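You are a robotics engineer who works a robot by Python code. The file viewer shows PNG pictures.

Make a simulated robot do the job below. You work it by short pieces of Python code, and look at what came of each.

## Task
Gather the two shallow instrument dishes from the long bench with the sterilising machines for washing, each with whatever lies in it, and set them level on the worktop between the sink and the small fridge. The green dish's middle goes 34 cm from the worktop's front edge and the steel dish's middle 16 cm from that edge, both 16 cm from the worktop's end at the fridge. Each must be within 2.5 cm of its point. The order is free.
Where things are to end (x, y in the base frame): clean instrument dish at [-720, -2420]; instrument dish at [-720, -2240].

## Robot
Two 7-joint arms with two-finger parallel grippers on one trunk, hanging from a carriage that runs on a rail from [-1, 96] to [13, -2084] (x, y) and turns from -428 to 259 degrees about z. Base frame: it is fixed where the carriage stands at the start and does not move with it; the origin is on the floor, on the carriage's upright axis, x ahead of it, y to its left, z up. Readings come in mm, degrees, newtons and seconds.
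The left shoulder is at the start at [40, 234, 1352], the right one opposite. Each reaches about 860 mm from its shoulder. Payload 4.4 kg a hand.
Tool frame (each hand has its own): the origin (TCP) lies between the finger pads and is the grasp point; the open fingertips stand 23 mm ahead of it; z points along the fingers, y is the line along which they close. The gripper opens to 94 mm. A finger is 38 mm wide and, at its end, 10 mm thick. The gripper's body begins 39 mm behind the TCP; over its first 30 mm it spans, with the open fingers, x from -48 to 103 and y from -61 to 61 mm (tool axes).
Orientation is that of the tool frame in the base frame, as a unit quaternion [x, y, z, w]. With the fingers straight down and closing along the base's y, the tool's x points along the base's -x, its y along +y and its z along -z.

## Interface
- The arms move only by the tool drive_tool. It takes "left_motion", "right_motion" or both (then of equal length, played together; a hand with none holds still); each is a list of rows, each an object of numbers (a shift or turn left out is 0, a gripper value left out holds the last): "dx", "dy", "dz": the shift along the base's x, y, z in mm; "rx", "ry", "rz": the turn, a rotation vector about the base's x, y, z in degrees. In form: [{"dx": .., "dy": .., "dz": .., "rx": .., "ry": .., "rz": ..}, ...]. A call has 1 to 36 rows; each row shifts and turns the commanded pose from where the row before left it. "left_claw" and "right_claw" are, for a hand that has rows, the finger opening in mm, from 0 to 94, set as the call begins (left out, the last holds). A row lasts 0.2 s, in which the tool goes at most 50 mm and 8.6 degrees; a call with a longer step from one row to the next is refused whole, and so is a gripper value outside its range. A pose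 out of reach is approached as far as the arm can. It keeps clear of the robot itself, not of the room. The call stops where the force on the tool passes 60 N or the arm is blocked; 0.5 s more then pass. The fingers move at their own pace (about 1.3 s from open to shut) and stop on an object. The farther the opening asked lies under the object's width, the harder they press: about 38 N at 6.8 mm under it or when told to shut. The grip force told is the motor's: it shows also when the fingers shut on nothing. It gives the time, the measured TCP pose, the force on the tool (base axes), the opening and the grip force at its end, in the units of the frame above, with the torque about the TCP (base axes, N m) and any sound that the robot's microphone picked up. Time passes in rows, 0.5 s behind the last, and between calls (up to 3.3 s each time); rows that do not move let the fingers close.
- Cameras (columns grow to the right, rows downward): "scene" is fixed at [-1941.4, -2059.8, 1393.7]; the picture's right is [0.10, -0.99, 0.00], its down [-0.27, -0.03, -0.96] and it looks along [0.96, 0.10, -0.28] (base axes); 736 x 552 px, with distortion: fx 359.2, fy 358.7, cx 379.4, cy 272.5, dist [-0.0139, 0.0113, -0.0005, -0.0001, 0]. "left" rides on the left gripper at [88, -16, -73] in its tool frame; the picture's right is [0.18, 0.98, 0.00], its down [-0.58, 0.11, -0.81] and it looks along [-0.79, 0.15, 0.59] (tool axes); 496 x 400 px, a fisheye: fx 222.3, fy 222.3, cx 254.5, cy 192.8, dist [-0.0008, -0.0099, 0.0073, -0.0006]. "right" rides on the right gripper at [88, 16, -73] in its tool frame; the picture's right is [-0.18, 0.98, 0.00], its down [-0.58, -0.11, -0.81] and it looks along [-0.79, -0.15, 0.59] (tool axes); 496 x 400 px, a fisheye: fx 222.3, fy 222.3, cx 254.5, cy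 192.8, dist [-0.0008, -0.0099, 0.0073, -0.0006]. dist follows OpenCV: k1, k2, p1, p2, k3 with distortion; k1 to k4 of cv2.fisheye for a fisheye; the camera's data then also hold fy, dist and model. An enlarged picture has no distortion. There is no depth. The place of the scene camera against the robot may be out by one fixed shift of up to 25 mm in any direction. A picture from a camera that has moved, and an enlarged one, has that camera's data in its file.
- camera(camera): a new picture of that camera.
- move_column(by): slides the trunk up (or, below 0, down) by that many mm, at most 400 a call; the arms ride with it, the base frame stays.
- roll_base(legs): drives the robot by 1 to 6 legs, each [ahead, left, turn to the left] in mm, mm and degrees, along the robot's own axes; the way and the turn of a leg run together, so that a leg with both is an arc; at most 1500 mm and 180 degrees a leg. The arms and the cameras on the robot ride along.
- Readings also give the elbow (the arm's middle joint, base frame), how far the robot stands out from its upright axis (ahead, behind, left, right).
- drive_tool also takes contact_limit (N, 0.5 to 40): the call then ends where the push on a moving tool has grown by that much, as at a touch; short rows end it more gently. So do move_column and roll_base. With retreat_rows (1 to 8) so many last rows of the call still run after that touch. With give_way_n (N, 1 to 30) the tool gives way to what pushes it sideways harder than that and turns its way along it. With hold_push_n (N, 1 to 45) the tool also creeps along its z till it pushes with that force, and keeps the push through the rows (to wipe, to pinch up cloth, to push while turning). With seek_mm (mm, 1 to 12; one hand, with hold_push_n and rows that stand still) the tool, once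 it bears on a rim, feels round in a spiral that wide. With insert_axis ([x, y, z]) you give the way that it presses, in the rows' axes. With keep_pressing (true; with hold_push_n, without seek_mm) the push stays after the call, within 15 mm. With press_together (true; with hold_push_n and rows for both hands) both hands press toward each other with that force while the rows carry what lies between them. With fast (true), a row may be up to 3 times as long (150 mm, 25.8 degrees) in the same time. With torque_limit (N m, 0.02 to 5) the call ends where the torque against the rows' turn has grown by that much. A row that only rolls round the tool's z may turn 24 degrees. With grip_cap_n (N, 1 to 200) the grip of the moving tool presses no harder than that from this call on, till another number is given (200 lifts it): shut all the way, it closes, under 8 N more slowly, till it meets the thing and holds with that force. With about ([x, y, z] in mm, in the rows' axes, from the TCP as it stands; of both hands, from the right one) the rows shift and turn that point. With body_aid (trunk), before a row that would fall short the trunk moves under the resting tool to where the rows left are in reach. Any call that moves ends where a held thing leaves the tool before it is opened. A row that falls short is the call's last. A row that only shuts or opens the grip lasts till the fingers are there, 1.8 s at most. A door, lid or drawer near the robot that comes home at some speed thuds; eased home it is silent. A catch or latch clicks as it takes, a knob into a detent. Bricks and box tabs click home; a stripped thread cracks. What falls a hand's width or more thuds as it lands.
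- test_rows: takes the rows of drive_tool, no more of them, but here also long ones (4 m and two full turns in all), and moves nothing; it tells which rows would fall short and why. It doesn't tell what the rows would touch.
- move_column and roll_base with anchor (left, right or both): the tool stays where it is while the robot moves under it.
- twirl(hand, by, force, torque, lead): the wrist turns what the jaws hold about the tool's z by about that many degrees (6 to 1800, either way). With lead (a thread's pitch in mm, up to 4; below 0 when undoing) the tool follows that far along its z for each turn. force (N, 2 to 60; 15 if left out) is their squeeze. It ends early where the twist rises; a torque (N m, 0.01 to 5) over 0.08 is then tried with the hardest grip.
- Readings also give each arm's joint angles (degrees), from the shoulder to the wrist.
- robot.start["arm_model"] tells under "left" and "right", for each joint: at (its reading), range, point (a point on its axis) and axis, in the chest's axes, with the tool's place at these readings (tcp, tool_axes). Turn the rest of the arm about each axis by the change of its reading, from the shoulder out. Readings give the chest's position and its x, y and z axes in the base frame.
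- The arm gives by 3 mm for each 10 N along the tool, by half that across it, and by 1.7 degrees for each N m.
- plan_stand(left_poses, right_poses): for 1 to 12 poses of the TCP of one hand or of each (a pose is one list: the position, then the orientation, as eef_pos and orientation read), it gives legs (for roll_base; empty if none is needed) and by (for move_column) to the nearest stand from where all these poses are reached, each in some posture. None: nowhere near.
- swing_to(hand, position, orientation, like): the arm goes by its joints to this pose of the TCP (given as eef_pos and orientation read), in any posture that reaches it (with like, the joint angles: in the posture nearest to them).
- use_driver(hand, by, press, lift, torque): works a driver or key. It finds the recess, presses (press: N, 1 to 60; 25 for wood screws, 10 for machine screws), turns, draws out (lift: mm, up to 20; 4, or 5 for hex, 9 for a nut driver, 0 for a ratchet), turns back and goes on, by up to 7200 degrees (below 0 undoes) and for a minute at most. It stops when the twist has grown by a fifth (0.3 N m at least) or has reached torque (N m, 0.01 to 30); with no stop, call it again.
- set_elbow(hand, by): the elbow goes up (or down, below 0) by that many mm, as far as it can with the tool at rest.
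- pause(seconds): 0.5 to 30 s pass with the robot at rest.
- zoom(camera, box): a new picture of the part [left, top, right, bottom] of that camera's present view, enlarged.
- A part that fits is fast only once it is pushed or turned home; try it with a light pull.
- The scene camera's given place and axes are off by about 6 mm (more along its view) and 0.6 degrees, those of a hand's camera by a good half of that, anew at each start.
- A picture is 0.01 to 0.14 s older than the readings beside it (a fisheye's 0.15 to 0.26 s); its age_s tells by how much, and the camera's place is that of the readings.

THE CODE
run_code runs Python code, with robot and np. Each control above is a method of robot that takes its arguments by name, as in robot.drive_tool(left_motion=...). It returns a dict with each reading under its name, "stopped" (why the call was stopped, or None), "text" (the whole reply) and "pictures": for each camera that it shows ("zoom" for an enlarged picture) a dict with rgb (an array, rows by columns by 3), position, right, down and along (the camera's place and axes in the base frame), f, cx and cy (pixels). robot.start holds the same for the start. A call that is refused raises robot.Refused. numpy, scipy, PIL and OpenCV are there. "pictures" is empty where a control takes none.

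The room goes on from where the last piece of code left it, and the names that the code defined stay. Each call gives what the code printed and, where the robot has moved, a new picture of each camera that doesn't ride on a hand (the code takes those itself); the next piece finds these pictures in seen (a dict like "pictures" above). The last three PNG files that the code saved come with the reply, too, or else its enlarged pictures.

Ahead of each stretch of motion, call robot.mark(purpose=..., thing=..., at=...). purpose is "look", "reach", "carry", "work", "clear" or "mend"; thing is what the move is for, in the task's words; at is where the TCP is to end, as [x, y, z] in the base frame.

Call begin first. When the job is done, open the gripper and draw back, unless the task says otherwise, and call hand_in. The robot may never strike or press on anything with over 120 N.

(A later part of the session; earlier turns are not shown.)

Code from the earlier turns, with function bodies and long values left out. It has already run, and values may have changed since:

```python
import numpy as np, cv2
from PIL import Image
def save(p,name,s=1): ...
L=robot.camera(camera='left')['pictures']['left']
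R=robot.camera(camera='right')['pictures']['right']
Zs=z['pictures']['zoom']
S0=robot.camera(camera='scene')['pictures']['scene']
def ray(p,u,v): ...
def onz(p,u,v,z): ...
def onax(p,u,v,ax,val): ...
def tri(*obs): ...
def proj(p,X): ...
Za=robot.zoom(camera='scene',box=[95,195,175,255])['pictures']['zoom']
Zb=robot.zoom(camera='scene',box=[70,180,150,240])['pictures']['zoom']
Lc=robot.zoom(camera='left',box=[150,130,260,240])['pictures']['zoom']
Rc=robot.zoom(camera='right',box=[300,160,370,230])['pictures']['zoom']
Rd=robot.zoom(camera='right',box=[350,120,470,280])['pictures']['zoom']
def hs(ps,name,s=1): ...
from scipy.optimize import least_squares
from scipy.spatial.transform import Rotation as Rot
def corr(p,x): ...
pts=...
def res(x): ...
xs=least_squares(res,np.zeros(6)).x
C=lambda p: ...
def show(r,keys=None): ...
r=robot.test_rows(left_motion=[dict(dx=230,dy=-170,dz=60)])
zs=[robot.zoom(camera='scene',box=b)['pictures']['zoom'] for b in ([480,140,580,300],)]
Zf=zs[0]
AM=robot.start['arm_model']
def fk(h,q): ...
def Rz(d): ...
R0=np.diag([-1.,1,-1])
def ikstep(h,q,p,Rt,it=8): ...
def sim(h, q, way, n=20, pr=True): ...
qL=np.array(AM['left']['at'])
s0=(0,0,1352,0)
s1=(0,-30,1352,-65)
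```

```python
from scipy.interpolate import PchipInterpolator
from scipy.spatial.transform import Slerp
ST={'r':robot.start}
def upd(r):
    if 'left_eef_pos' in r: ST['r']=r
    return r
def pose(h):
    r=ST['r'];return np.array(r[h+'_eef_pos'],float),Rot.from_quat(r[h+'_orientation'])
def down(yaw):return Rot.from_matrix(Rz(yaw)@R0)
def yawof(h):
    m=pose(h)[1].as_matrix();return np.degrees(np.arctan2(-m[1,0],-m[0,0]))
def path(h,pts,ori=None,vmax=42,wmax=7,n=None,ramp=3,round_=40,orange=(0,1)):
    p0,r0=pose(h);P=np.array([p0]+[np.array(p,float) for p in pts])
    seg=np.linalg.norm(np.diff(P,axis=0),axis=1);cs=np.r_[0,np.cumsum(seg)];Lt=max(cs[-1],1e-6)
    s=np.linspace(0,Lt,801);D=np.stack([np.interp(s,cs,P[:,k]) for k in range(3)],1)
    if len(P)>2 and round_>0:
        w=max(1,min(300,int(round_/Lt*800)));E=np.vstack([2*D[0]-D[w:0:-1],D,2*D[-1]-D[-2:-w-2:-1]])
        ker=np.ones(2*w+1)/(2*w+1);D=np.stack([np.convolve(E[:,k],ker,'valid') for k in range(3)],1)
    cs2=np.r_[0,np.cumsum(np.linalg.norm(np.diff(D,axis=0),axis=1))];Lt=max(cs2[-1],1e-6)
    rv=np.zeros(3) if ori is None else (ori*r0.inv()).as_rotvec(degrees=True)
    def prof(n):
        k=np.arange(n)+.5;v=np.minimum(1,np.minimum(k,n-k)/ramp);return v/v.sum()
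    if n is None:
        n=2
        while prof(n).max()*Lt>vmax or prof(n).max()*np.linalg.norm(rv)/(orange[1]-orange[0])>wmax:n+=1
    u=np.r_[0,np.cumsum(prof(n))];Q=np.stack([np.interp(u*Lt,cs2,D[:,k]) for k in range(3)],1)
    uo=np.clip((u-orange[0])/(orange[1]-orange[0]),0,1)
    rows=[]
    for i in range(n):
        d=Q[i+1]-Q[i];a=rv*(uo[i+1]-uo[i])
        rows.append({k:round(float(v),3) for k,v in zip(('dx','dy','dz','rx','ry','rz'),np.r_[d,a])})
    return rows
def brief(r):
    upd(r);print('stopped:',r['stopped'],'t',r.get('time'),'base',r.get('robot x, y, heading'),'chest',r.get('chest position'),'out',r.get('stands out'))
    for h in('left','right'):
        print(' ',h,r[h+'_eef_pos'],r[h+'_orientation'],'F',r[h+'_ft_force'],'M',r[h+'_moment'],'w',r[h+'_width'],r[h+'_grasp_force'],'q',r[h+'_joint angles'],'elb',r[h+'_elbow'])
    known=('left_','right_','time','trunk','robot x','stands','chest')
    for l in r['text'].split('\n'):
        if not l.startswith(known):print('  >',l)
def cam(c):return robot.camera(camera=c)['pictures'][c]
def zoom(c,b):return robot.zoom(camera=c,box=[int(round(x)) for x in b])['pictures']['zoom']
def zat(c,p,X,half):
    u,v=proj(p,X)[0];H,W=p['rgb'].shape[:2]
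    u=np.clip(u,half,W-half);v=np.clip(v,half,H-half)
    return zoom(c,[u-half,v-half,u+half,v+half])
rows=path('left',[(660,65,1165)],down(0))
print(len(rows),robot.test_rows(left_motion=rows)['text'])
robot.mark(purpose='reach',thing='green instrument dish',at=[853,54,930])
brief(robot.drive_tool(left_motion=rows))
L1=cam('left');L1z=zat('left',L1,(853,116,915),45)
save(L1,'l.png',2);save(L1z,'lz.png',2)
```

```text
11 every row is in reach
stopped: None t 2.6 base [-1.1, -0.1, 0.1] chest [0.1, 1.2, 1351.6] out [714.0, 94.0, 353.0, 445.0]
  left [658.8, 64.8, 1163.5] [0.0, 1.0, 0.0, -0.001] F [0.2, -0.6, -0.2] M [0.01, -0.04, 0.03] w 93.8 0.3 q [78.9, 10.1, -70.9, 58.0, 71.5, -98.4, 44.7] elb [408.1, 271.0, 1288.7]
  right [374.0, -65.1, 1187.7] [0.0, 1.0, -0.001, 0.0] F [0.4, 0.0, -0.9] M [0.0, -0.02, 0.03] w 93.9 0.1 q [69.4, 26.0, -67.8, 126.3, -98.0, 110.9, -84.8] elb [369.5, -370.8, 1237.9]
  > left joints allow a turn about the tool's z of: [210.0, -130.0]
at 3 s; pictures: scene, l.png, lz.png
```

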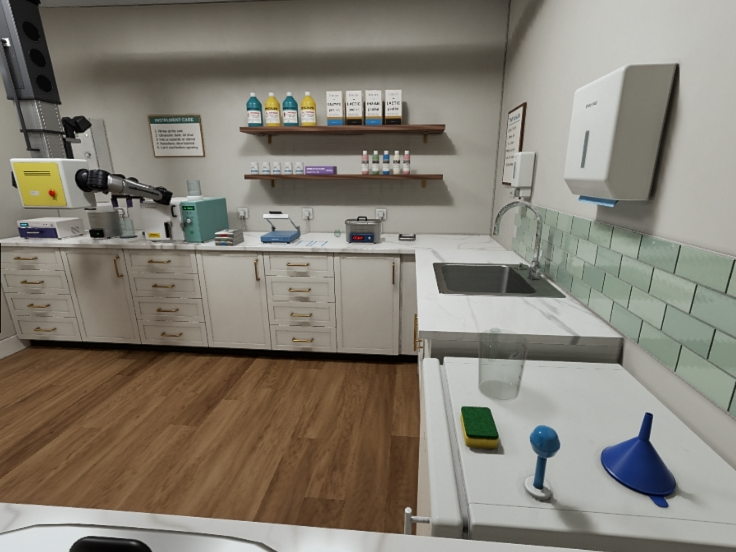

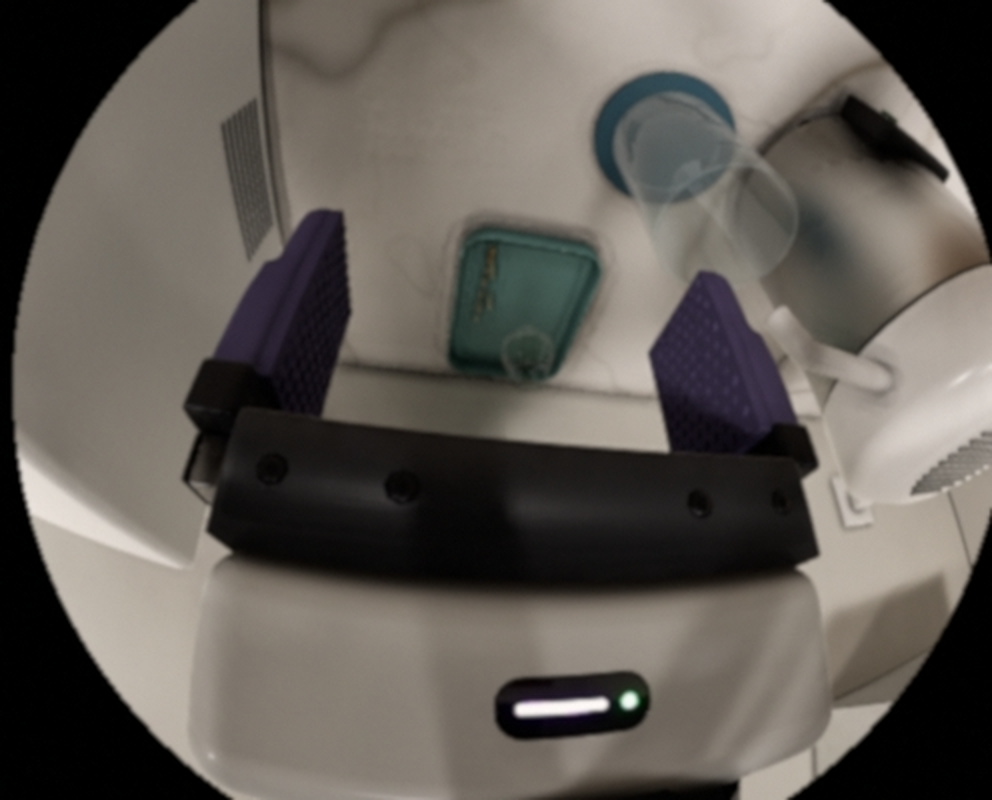

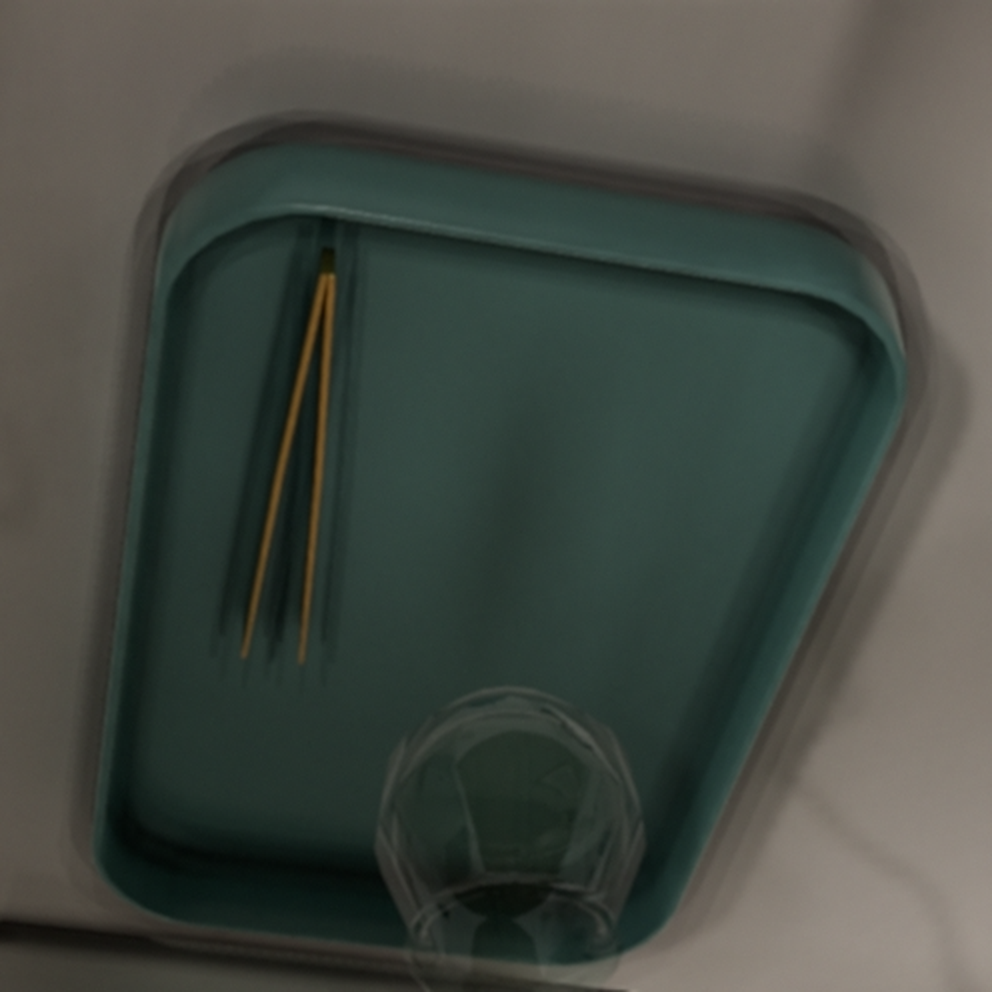

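```python
h2=lambda p,u,v,z:onz(p,u/2,v/2,z).round(1)
for z in (918,922,926):
    print(z,'near rim',[h2(L1z,u,v,z) for u,v in[(320,209),(560,250),(790,288)]])
    print('   right(-y) rim',[h2(L1z,u,v,z) for u,v in[(160,310),(128,570),(98,830)]])
    print('   left rim',[h2(L1z,u,v,z) for u,v in[(895,420),(790,660),(682,905)]])
    print('   far rim',[h2(L1z,u,v,z) for u,v in[(200,922),(400,948),(560,966)]])
print('near bottom',[h2(L1z,u,v,902) for u,v in[(340,145),(560,182),(770,218)]])
print('tweezer head',tri((L1z,328/2,272/2),(Rc,722-496,244)),'tips',tri((L1z,245/2,657/2),(Rc,698-496,348)),tri((L1z,302/2,663/2),(Rc,722-496,348)))
print('glass base',h2(L1z,510,690,905),'wall',onz(L1,200,184,900).round(),onz(L1,300,195,900).round())
print('beaker rim',onz(L1,399,107,1032).round(),onz(L1,330,115,1032).round(),onz(L1,368,140,1032).round())
```

```text
918 near rim [array([790.4,  74.2, 918. ]), array([790.8, 114.1, 918. ]), array([790.9, 153.6, 918. ])]
   right(-y) rim [array([814.7,  50.6, 918. ]), array([874.9,  50.3, 918. ]), array([952.2,  50.4, 918. ])]
   left rim [array([814.1, 180.6, 918. ]), array([874.8, 181.3, 918. ]), array([954., 182., 918.])]
   far rim [array([980.3,  75.7, 918. ]), array([981.5, 122.3, 918. ]), array([981.4, 160.3, 918. ])]
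922 near rim [array([787.6,  73.8, 922. ]), array([788. , 113.3, 922. ]), array([788.2, 152.3, 922. ])]
   right(-y) rim [array([811.6,  50.6, 922. ]), array([871.1,  50.3, 922. ]), array([947.4,  50.4, 922. ])]
   left rim [array([811. , 178.9, 922. ]), array([871. , 179.6, 922. ]), array([949.2, 180.3, 922. ])]
   far rim [array([975.2,  75.3, 922. ]), array([976.4, 121.3, 922. ]), array([976.3, 158.9, 922. ])]
926 near rim [array([784.9,  73.5, 926. ]), array([785.2, 112.4, 926. ]), array([785.4, 150.9, 926. ])]
   right(-y) rim [array([808.6,  50.6, 926. ]), array([867.3,  50.3, 926. ]), array([942.6,  50.3, 926. ])]
   left rim [array([808. , 177.3, 926. ]), array([867.2, 177.9, 926. ]), array([944.4, 178.6, 926. ])]
   far rim [array([970.,  75., 926.]), array([971.2, 120.4, 926. ]), array([971.1, 157.5, 926. ])]
near bottom [array([788.8,  76.9, 902. ]), array([788.8, 114.3, 902. ]), array([789., 151., 902.])]
tweezer head (array([802.8,  79.2, 915.7]), [1.9, 1.9]) tips (array([895.6,  77.7, 914.6]), [2.7, 2.7]) (array([892.8,  88.6, 917.2]), [2.4, 2.4])
glass base [906.5 131.9 905. ] wall [1010.   -7.  900.] [1008.  251.  900.]
beaker rim [ 646.  235. 1032.] [ 685.  155. 1032.] [ 706.  221. 1032.]
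at 3 s; pictures: none, as the robot has not moved
```

```python
print(robot.plan_stand(left_poses=[[884,51,929,0,1,0,0],[884,51,1000,0,1,0,0]])['text'])
robot.mark(purpose='reach',thing='green instrument dish',at=[884,51,929])
brief(robot.roll_base(legs=[[0,0,-70]],anchor='left'))
```

```text
legs: [[0.0, 0.0, -60.0]]
by: -200.0
stopped: None t 12.7 base [1.0, -4.2, -69.1] chest [0.4, 0.0, 1357.0] out [448.0, 196.0, 693.0, 446.0]
  left [659.0, 75.5, 1163.2] [-0.006, 1.0, -0.002, -0.001] F [-0.1, 0.5, 0.2] M [-0.01, -0.01, -0.03] w 93.8 0.0 q [57.1, 125.5, -82.9, 115.7, 99.0, -63.9, 59.1] elb [479.0, 308.1, 1464.3]
  right [72.9, -372.5, 1189.4] [0.567, 0.824, 0.0, 0.001] F [0.8, -0.1, 0.0] M [0.01, -0.01, 0.0] w 93.9 0.0 q [68.9, 26.2, -68.3, 126.3, -98.8, 110.5, -85.1] elb [-216.7, -479.2, 1238.0]
at 13 s; pictures: scene
```

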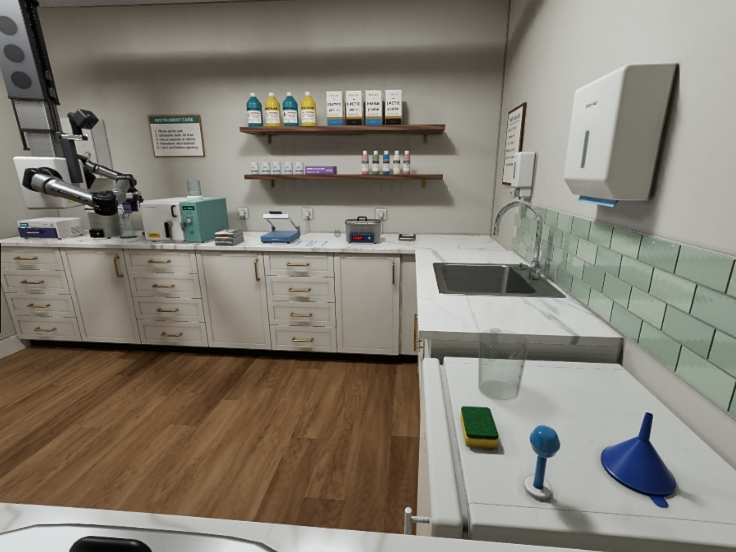

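```python
def stand():
    r=ST['r'];c=r['chest position'];return (c[0],c[1],c[2],r['robot x, y, heading'][2])
s=stand();s2=(s[0],s[1],s[2]-130,s[3])
sim('left',np.array(ST['r']['left_joint angles']),[(s,pose('left')[0],0),(s,(884,51,1125),0),(s2,(884,51,995),0),(s2,(884,51,929),0)]);
rows=path('left',[(884,51,1125)],down(0))
print(len(rows),robot.test_rows(left_motion=rows)['text'])
brief(robot.drive_tool(left_motion=rows,left_claw=20))
L2=cam('left');L2z=zat('left',L2,(882,105,915),70)
save(L2,'l.png',2);save(L2z,'lz.png',2)
```

```text
left q [ 59.  93. -78.  53. 103. -76.  28.] elbow [ 588.  171. 1359.] err 0.0
left q [ 59.  93. -78.  53. 103. -76.  28.] elbow [ 588.  171. 1229.] err 0.0
left q [ 54.  89. -84.  48. 111. -67.  24.] elbow [ 594.  149. 1207.] err 0.0
9 every row is in reach
stopped: None t 14.8 base [1.0, -4.2, -69.1] chest [0.4, 0.0, 1357.0] out [448.0, 94.0, 897.0, 446.0]
  left [882.8, 51.6, 1126.4] [-0.002, 1.0, -0.003, 0.0] F [0.6, 0.2, 0.3] M [0.05, -0.03, 0.01] w 19.4 0.1 q [56.6, 93.8, -75.8, 53.9, 103.5, -75.8, 27.9] elb [591.0, 173.1, 1359.4]
  right [72.9, -372.6, 1189.4] [0.567, 0.824, 0.0, 0.001] F [0.7, 0.2, -0.6] M [-0.01, 0.03, 0.04] w 93.9 0.0 q [68.9, 26.1, -68.3, 126.3, -98.8, 110.5, -85.1] elb [-216.7, -479.2, 1238.0]
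  > left joints allow a turn about the tool's z of: [200.0, -140.0]
at 15 s; pictures: scene, l.png, lz.png
```

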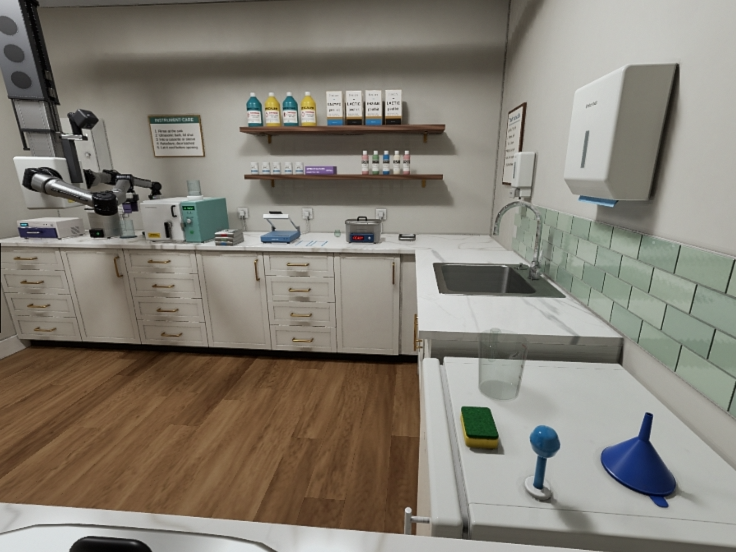

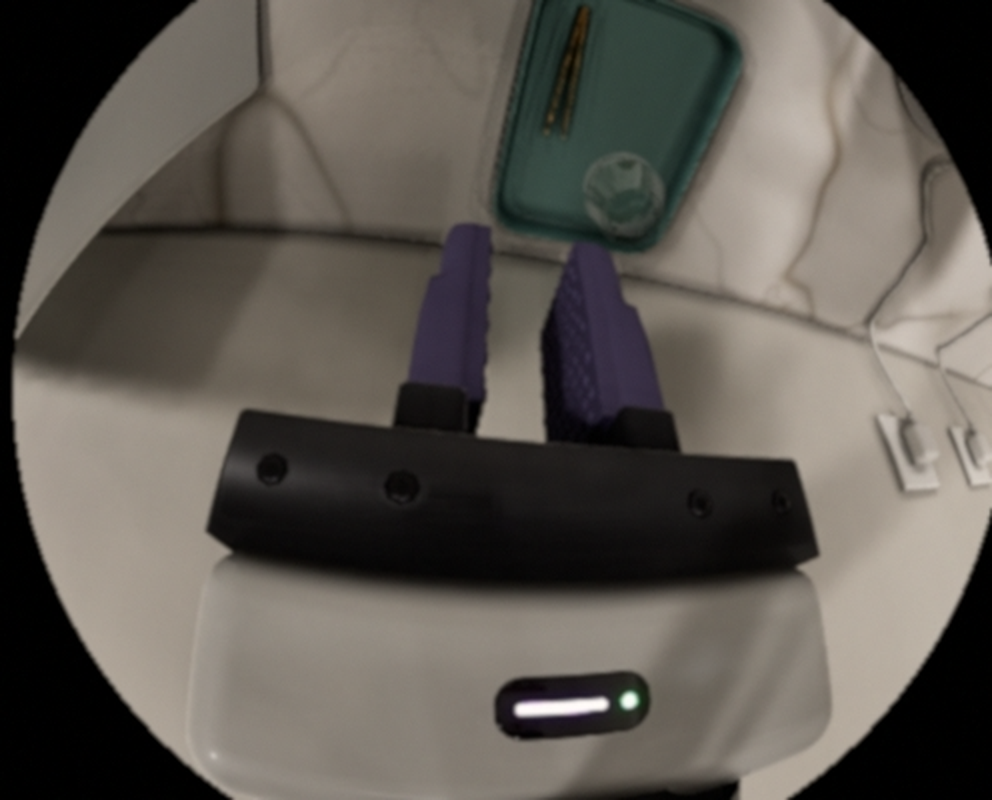

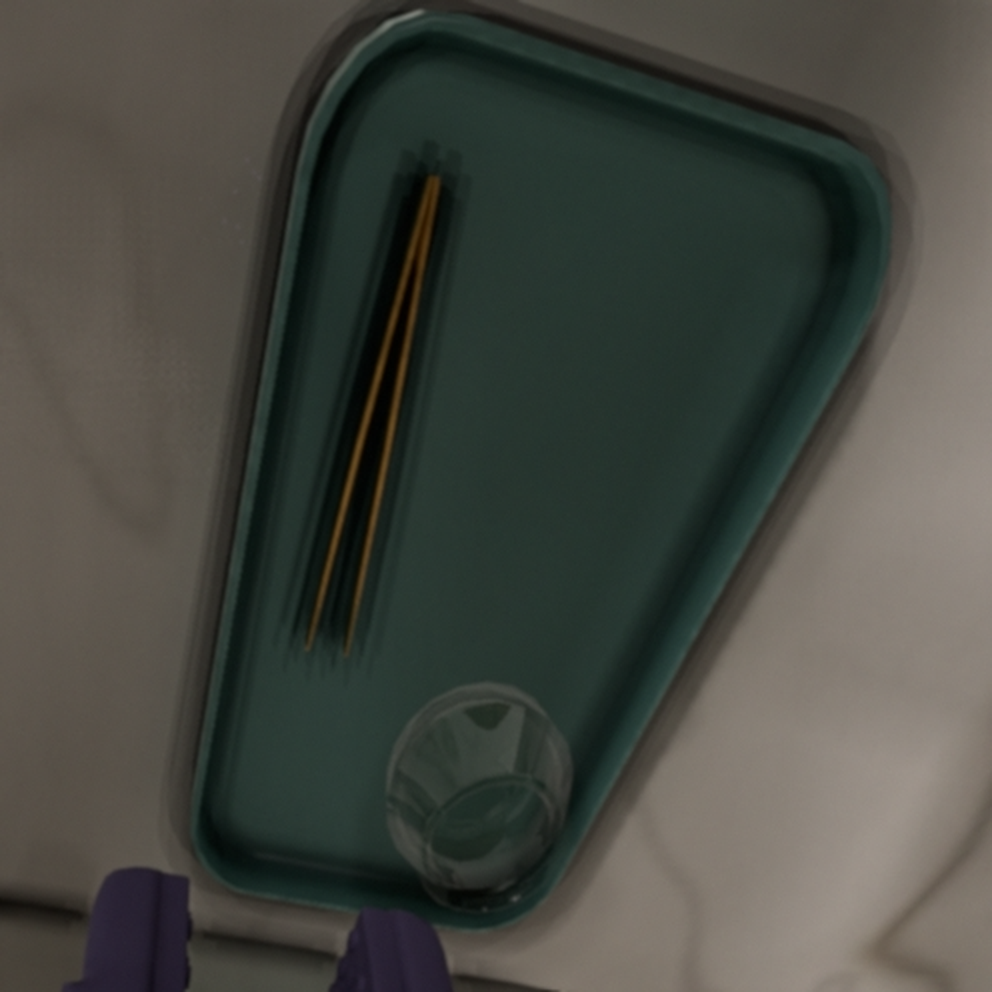

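```python
t2=lambda *o:tri(*[(p,u/2,v/2) for p,u,v in o])
print('tw head',t2((L1z,328,274),(L2z,434,177)),'tips',t2((L1z,245,657),(L2z,308,651)),t2((L1z,302,663),(L2z,347,655)))
print('glass near rim',t2((L1z,510,880),(L2z,510,775)))
for z in (918,922):
    print(z,'right rim',[h2(L2z,u,v,z) for u,v in[(297,170),(245,480),(194,800)]])
    print('   left rim',[h2(L2z,u,v,z) for u,v in[(868,335),(720,605),(560,875)]])
    print('   near',[h2(L2z,u,v,z) for u,v in[(500,24),(800,125)]],'far',[h2(L2z,u,v,z) for u,v in[(260,897),(440,924)]])
print('glass',[h2(L2z,u,v,925) for u,v in[(386,800),(572,780)]],[h2(L2z,u,v,950) for u,v in[(422,850),(556,820),(510,775),(480,912)]])
print('wall',onz(L2,100,115,900).round(),onz(L2,350,144,900).round())
```

```text
tw head (array([807.8,  79.8, 911.1]), [1.8, 1.8]) tips (array([901.1,  77.4, 911.5]), [1.9, 1.9]) (array([899.4,  88.8, 912.7]), [1.8, 1.8])
glass near rim (array([901. , 131. , 962.1]), [2.1, 2.1])
918 right rim [array([812.1,  52.4, 918. ]), array([864. ,  52.4, 918. ]), array([949.3,  53.2, 918. ])]
   left rim [array([811.3, 186.3, 918. ]), array([866. , 187.3, 918. ]), array([951.7, 184.6, 918. ])]
   near [array([787.4,  85.6, 918. ]), array([787.4, 149.9, 918. ])] far [array([980.7,  82.6, 918. ]), array([979.1, 150.8, 918. ])]
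922 right rim [array([811.8,  52.1, 922. ]), array([863. ,  52.1, 922. ]), array([947.1,  53. , 922. ])]
   left rim [array([811. , 184.2, 922. ]), array([865. , 185.1, 922. ]), array([949.5, 182.5, 922. ])]
   near [array([787.5,  84.9, 922. ]), array([787.5, 148.2, 922. ])] far [array([978.1,  81.9, 922. ]), array([976.4, 149.2, 922. ])]
glass [array([933.6, 113.2, 925. ]), array([916.3, 168.3, 925. ])] [array([934. , 122.1, 950. ]), array([917.2, 157.5, 950. ]), array([907.2, 138.2, 950. ]), array([951.2, 148.7, 950. ])]
wall [1015. -208.  900.] [1009.  255.  900.]
at 15 s; pictures: none, as the robot has not moved
```

```python
brief(robot.move_column(by=-140))
L3=cam('left');L3z=zat('left',L3,(875,70,925),85)
def overlay(p,pts,name,s=2,col=(255,0,0)):
    im=cv2.resize(p['rgb'],None,fx=s,fy=s,interpolation=cv2.INTER_CUBIC).copy()
    for u,v in proj(p,pts):cv2.circle(im,(int(round((u+.5)*s-.5)),int(round((v+.5)*s-.5))),2,col,-1)
    Image.fromarray(im).save(name)
save(L3,'l.png',2);overlay(L3z,[(x,51.5,921) for x in range(815,950,15)],'lz.png')
```

```text
stopped: None t 17.1 base [1.0, -4.2, -69.1] chest [-0.8, 0.4, 1215.9] out [448.0, 94.0, 897.0, 446.0]
  left [882.9, 51.4, 986.4] [-0.002, 1.0, -0.002, 0.001] F [-0.7, 0.2, -0.9] M [0.0, 0.01, 0.0] w 19.4 0.0 q [58.4, 93.8, -77.0, 53.8, 102.9, -76.1, 28.0] elb [587.7, 174.0, 1221.3]
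  right [73.9, -373.2, 1050.0] [0.567, 0.824, 0.0, 0.001] F [0.1, -0.9, -0.3] M [0.05, 0.01, 0.02] w 93.9 0.1 q [69.1, 26.2, -68.4, 126.3, -98.7, 110.4, -85.0] elb [-214.8, -479.2, 1100.5]
at 17 s; pictures: scene, l.png, lz.png
```

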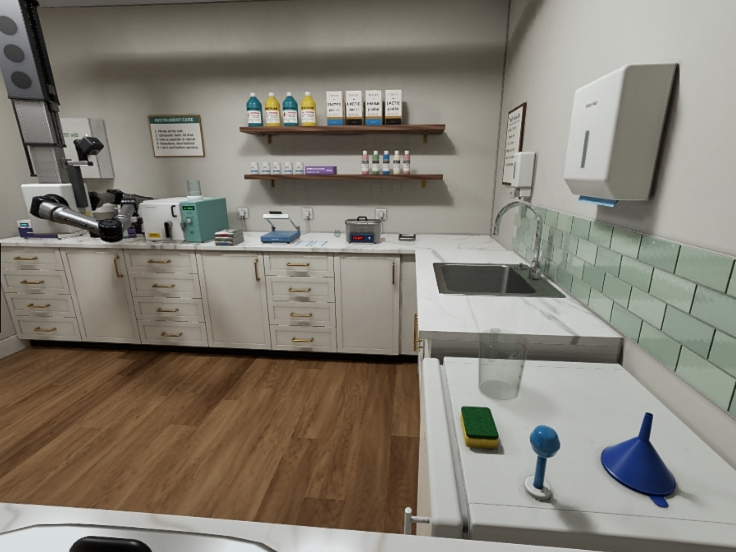

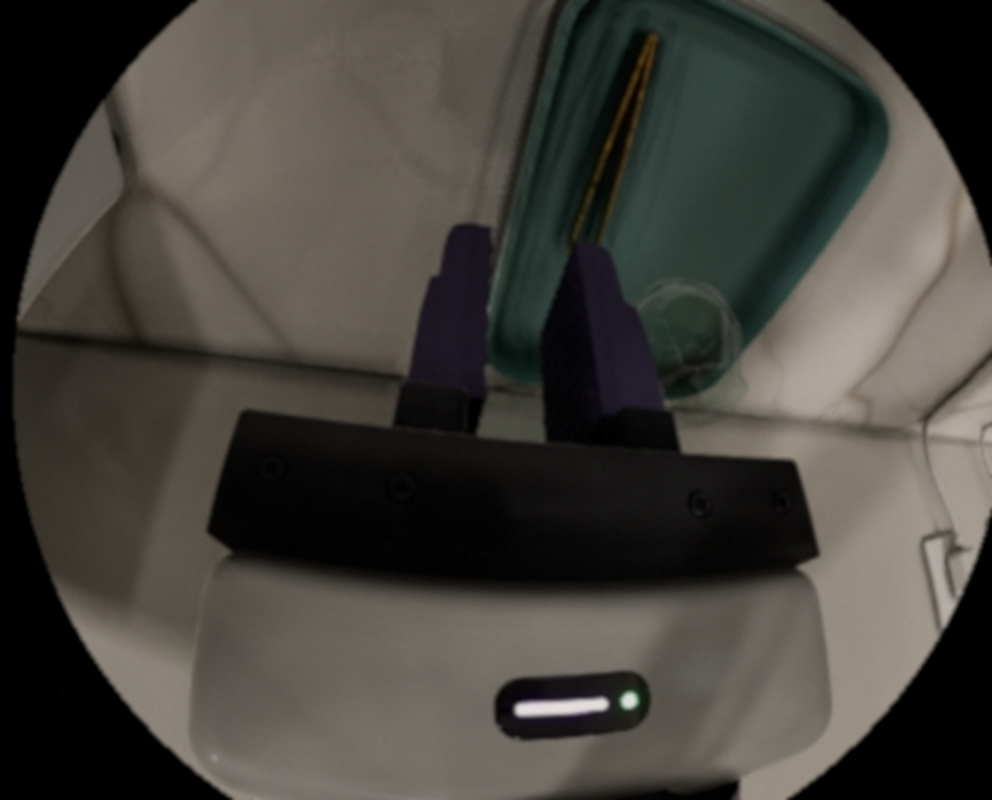

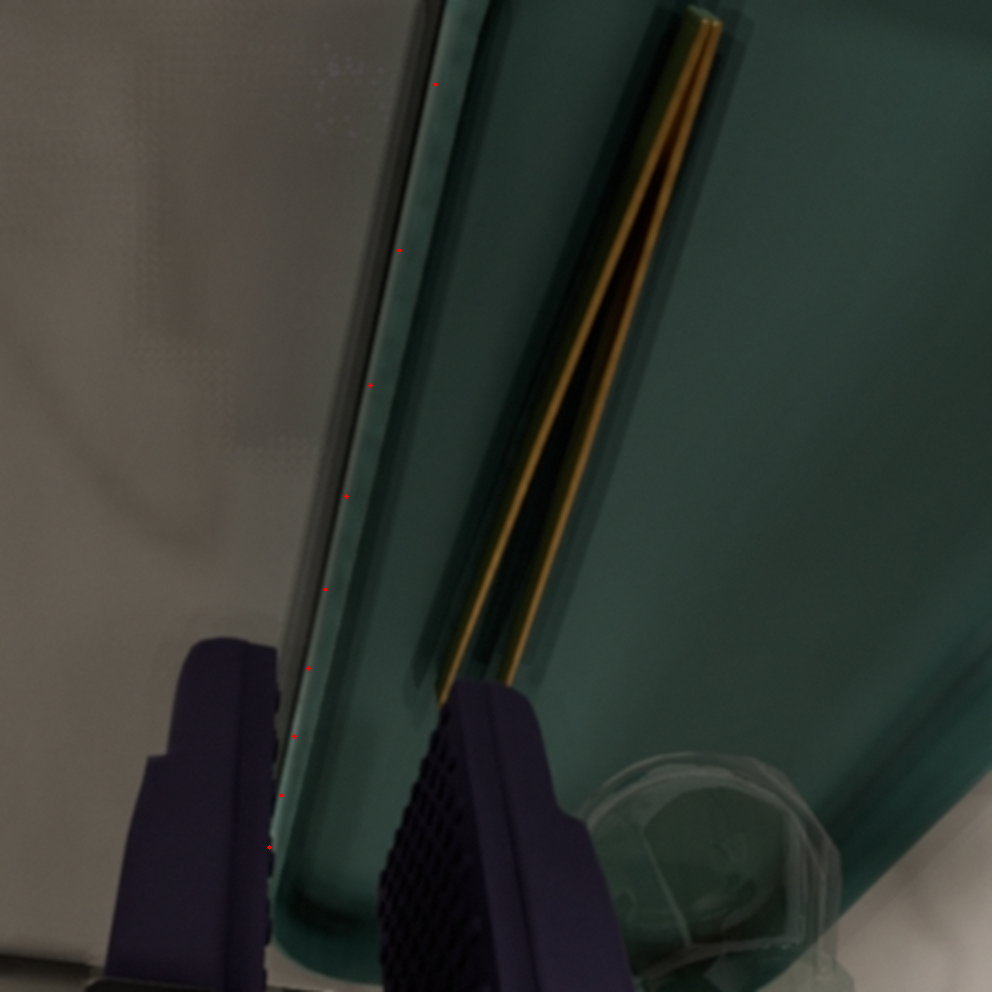

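```python
def toolpt(h,v):
    p,r=pose(h);return p+r.apply(v)
print((proj(L3z,toolpt('left',[[19,-9.7,23],[19,9.7,23]]))*2).round())
g=L3z['rgb'].astype(int)
for v in (40,125,220,290):
    u0=int(np.interp(v,[42,125,248,295],[218,200,173,163]))
    print(v,[(u,int(g[v,u,1])) for u in range(u0-6,u0+24,2)])
    print('   y@921',[(u,round(onz(L3z,u,v,921)[1],1)) for u in range(u0-6,u0+24,4)],'y@903',round(onz(L3z,u0,v,903)[1],1))
Lw=zat('left',L3,(850,54,921),30);save(Lw,'lz.png',2)
```

```text
[[265. 679.]
 [417. 704.]]
40 [(212, 15), (214, 36), (216, 79), (218, 74), (220, 64), (222, 64), (224, 60), (226, 59), (228, 57), (230, 57), (232, 51), (234, 22), (236, 13), (238, 21), (240, 20)]
   y@921 [(212, np.float64(50.3)), (216, np.float64(51.2)), (220, np.float64(52.0)), (224, np.float64(52.9)), (228, np.float64(53.8)), (232, np.float64(54.6)), (236, np.float64(55.5)), (240, np.float64(56.4))] y@903 53.8
125 [(194, 13), (196, 35), (198, 74), (200, 67), (202, 56), (204, 54), (206, 51), (208, 52), (210, 54), (212, 53), (214, 27), (216, 19), (218, 24), (220, 24), (222, 29)]
   y@921 [(194, np.float64(50.3)), (198, np.float64(51.2)), (202, np.float64(52.2)), (206, np.float64(53.2)), (210, np.float64(54.1)), (214, np.float64(55.1)), (218, np.float64(56.1)), (222, np.float64(57.0))] y@903 53.9
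220 [(173, 30), (175, 21), (177, 61), (179, 70), (181, 57), (183, 51), (185, 50), (187, 52), (189, 51), (191, 40), (193, 26), (195, 27), (197, 26), (199, 29), (201, 35)]
   y@921 [(173, np.float64(50.0)), (177, np.float64(51.1)), (181, np.float64(52.2)), (185, np.float64(53.3)), (189, np.float64(54.4)), (193, np.float64(55.6)), (197, np.float64(56.7)), (201, np.float64(57.8))] y@903 53.8
290 [(158, 38), (160, 27), (162, 61), (164, 72), (166, 58), (168, 53), (170, 53), (172, 56), (174, 51), (176, 31), (178, 30), (180, 29), (182, 31), (184, 38), (186, 39)]
   y@921 [(158, np.float64(49.8)), (162, np.float64(51.1)), (166, np.float64(52.3)), (170, np.float64(53.6)), (174, np.float64(54.9)), (178, np.float64(56.1)), (182, np.float64(57.4)), (186, np.float64(58.7))] y@903 53.9
at 17 s; pictures: lz.png
```

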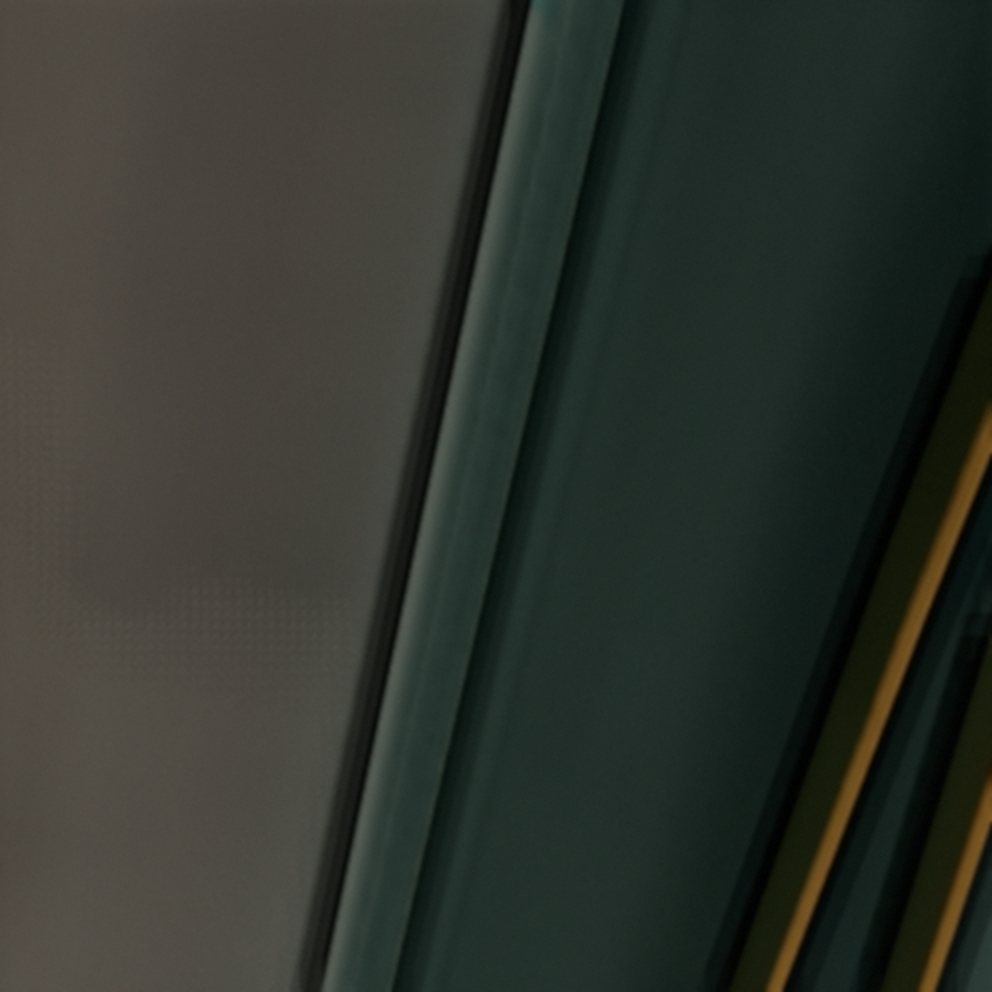

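```python
rows=path('left',[(884,52.5,929)],down(0),vmax=15,ramp=2)
r=robot.drive_tool(left_motion=rows,contact_limit=6);brief(r)
L4=cam('left');save(L4,'l0.png',2)
if r['stopped'] is None and abs(r['left_eef_pos'][2]-929)<3:
    brief(robot.drive_tool(left_motion=[{}],left_claw=0))
    L5=cam('left');save(L5,'l.png',2)
```

```text
stopped: None t 19.8 base [1.0, -4.2, -69.1] chest [-1.0, 0.4, 1215.8] out [448.0, 94.0, 899.0, 446.0]
  left [883.3, 52.9, 927.3] [0.0, 1.0, 0.0, 0.002] F [0.8, 0.4, 0.6] M [0.0, 0.03, 0.0] w 19.4 0.1 q [53.1, 89.8, -82.2, 49.3, 109.7, -68.2, 24.7] elb [594.7, 154.8, 1196.9]
  right [72.9, -372.3, 1050.0] [0.567, 0.824, 0.0, 0.001] F [0.0, 0.4, 0.4] M [0.0, 0.03, 0.01] w 93.9 0.0 q [69.0, 26.2, -68.4, 126.3, -98.7, 110.4, -85.0] elb [-214.8, -479.2, 1100.5]
  > left joints allow a turn about the tool's z of: [190.0, -140.0]
stopped: None t 20.6 base [1.0, -4.2, -69.1] chest [-1.0, 0.5, 1215.8] out [448.0, 94.0, 898.0, 446.0]
  left [883.2, 52.9, 927.3] [0.0, 1.0, 0.0, 0.002] F [0.2, 0.4, -0.3] M [0.0, -0.02, 0.01] w 2.1 38.4 q [53.1, 89.8, -82.1, 49.3, 109.7, -68.2, 24.7] elb [594.7, 154.8, 1196.9]
  right [72.9, -372.1, 1050.0] [0.567, 0.824, 0.0, 0.001] F [0.3, 0.2, 0.6] M [-0.01, -0.05, -0.01] w 93.9 0.0 q [69.0, 26.2, -68.4, 126.3, -98.7, 110.4, -85.0] elb [-214.8, -479.2, 1100.5]
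  > left joints allow a turn about the tool's z of: [190.0, -140.0]
at 21 s; pictures: scene, l0.png, l.png
```

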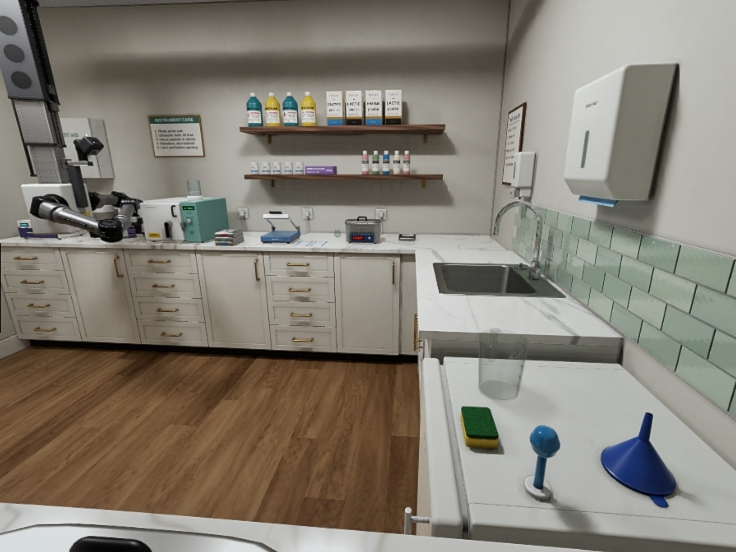

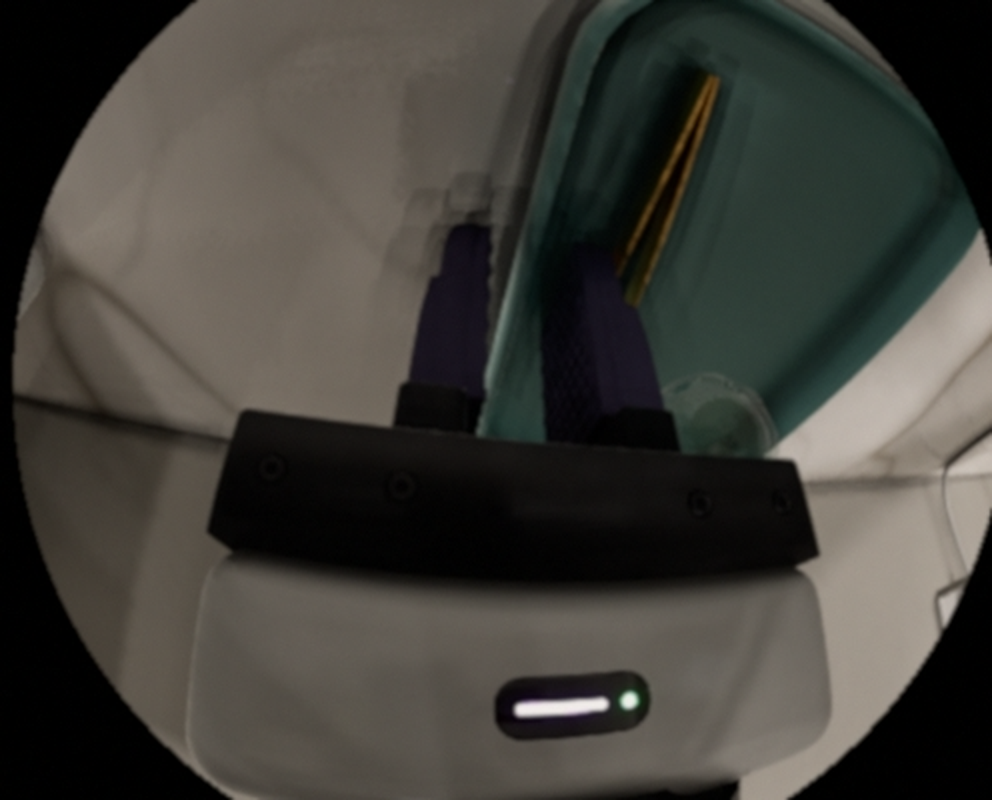

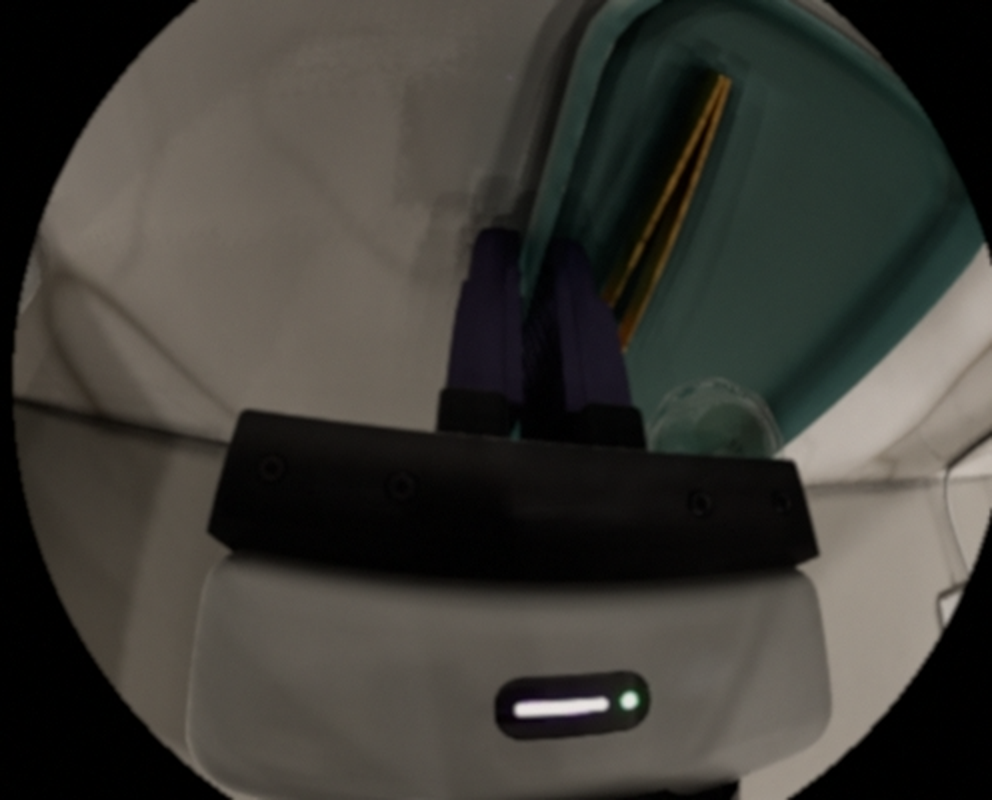

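```python
G_pick=pose('left')
L5z=zoom('left',[250,0,450,200])
robot.mark(purpose='carry',thing='green instrument dish',at=[-720,-2356,928])
rows=path('left',[(880,50,1000)],None,vmax=18,ramp=3)
brief(robot.drive_tool(left_motion=rows))
L6=cam('left');L6z=zoom('left',[250,0,450,200])
hs([L5z,L6z],'lz.png',1.6);hs([L5,L6],'l.png',1.6)
```

```text
stopped: None t 22.6 base [1.0, -4.2, -69.1] chest [-1.2, 0.5, 1215.8] out [448.0, 94.0, 894.0, 446.0]
  left [880.4, 49.0, 1001.8] [0.0, 1.0, 0.0, 0.001] F [0.0, 0.6, -2.3] M [-0.12, 0.01, 0.0] w 2.0 38.1 q [57.6, 94.5, -73.7, 55.2, 101.2, -78.4, 28.9] elb [587.4, 174.4, 1224.4]
  right [72.6, -372.2, 1050.0] [0.567, 0.824, 0.0, 0.001] F [0.6, 0.2, 0.0] M [-0.02, 0.03, -0.04] w 93.9 0.1 q [69.0, 26.2, -68.4, 126.3, -98.7, 110.4, -85.0] elb [-214.8, -479.2, 1100.5]
  > left joints allow a turn about the tool's z of: [200.0, -140.0]
at 23 s; pictures: scene, lz.png, l.png
```

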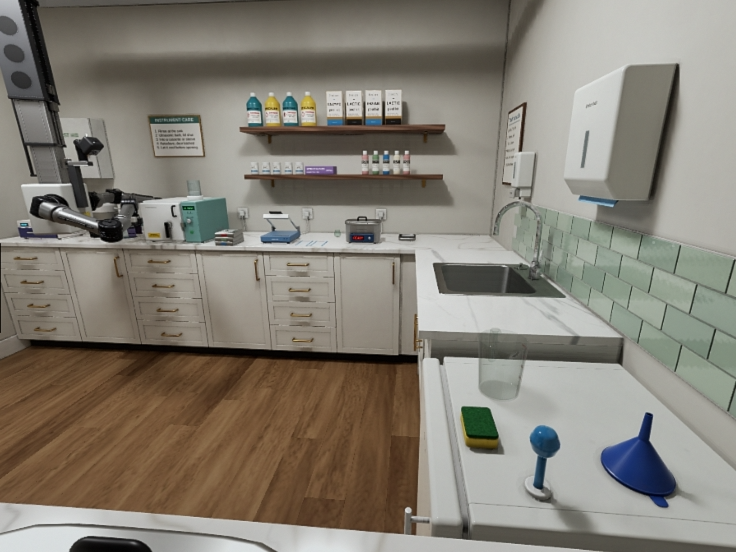

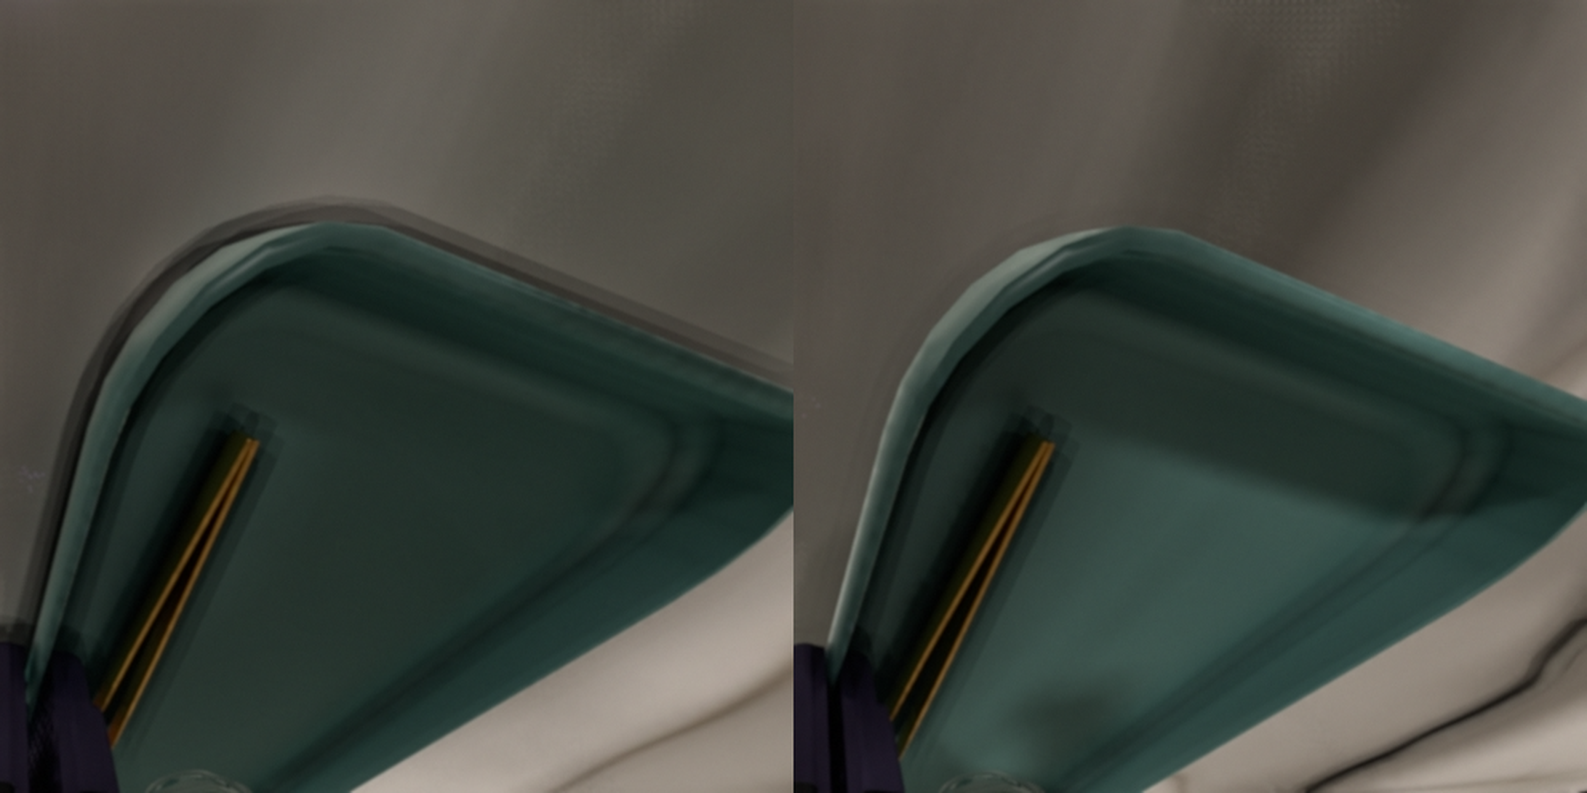

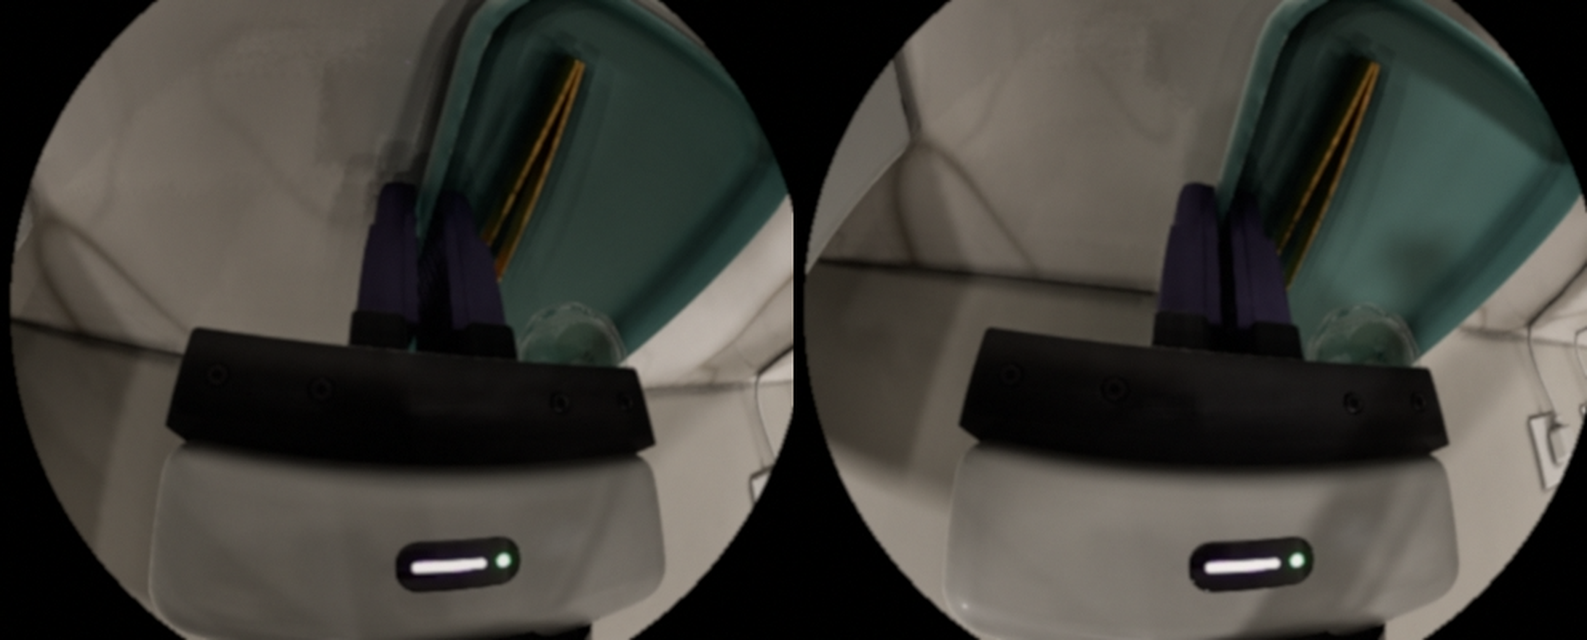

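```python
Zc=zoom('scene',[170,170,240,222]);save(Zc,'z1.png')
print([ (x,onax(C(Zc),255,112,0,x).round()) for x in (550,600,650,700,750)])
Image.fromarray(R['rgb'][230:370,30:170]).resize((840,840),Image.LANCZOS).save('r0.png')
# refit scene camera, adding the bench front edge and wall foot seen by the hand cameras
lines=[(Zs,(220,453),0,409),(Zs,(620,236),0,1022),(Za,(370,455),0,396)]
def res2(x):
    r=list(res(x))
    for p,uv,ax,val in lines:r.append((onz(corr(p,x),*uv,900)[ax]-val)/6)
    return np.array(r)
xs=least_squares(res2,xs).x;print(xs.round(2),res2(xs).round(1))
print('steel',[onz(C(Zs),u,v,z).round() for u,v,z in [(200,322,902),(452,324,902),(325,288,921),(325,228,921)]])
for n,(u,v) in dict(innercorner=(415.5,249.5),endfront=(419.5,330.5),endback=(622,337),bathL=(346,242),bathR=(379,243)).items(): print(n,onz(C(S0),u,v,900).round())
print('shelf',onax(C(S0),443,178,0,820).round())
```

```text
[(550, array([ 550., -501., 1335.])), (600, array([ 600., -470., 1334.])), (650, array([ 650., -439., 1333.])), (700, array([ 700., -408., 1332.])), (750, array([ 750., -377., 1331.]))]
[ 0.05 -0.38 -0.35  6.38  7.05 -0.26] [-1.4  0.7  0.4  0.9  1.1  0.4 -1.1 -0.2  0.4 -0.3  0.9 -0.5 -1.1  0.2
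 -0.1  1.3  0.1 -0.9 -0.9  0.5  0.6 -0.  -0.7  0.2 -0.8]
steel [array([  722., -1944.,   902.]), array([  729., -2074.,   902.]), array([  721., -2008.,   921.]), array([  909., -2004.,   921.])]
innercorner [  408. -2071.   900.]
endfront [ -860. -2081.   900.]
endback [ -851. -2708.   900.]
bathL [  627. -1564.   900.]
bathR [  611. -1809.   900.]
shelf [  820. -2261.  1353.]
at 23 s; pictures: z1.png, r0.png
```

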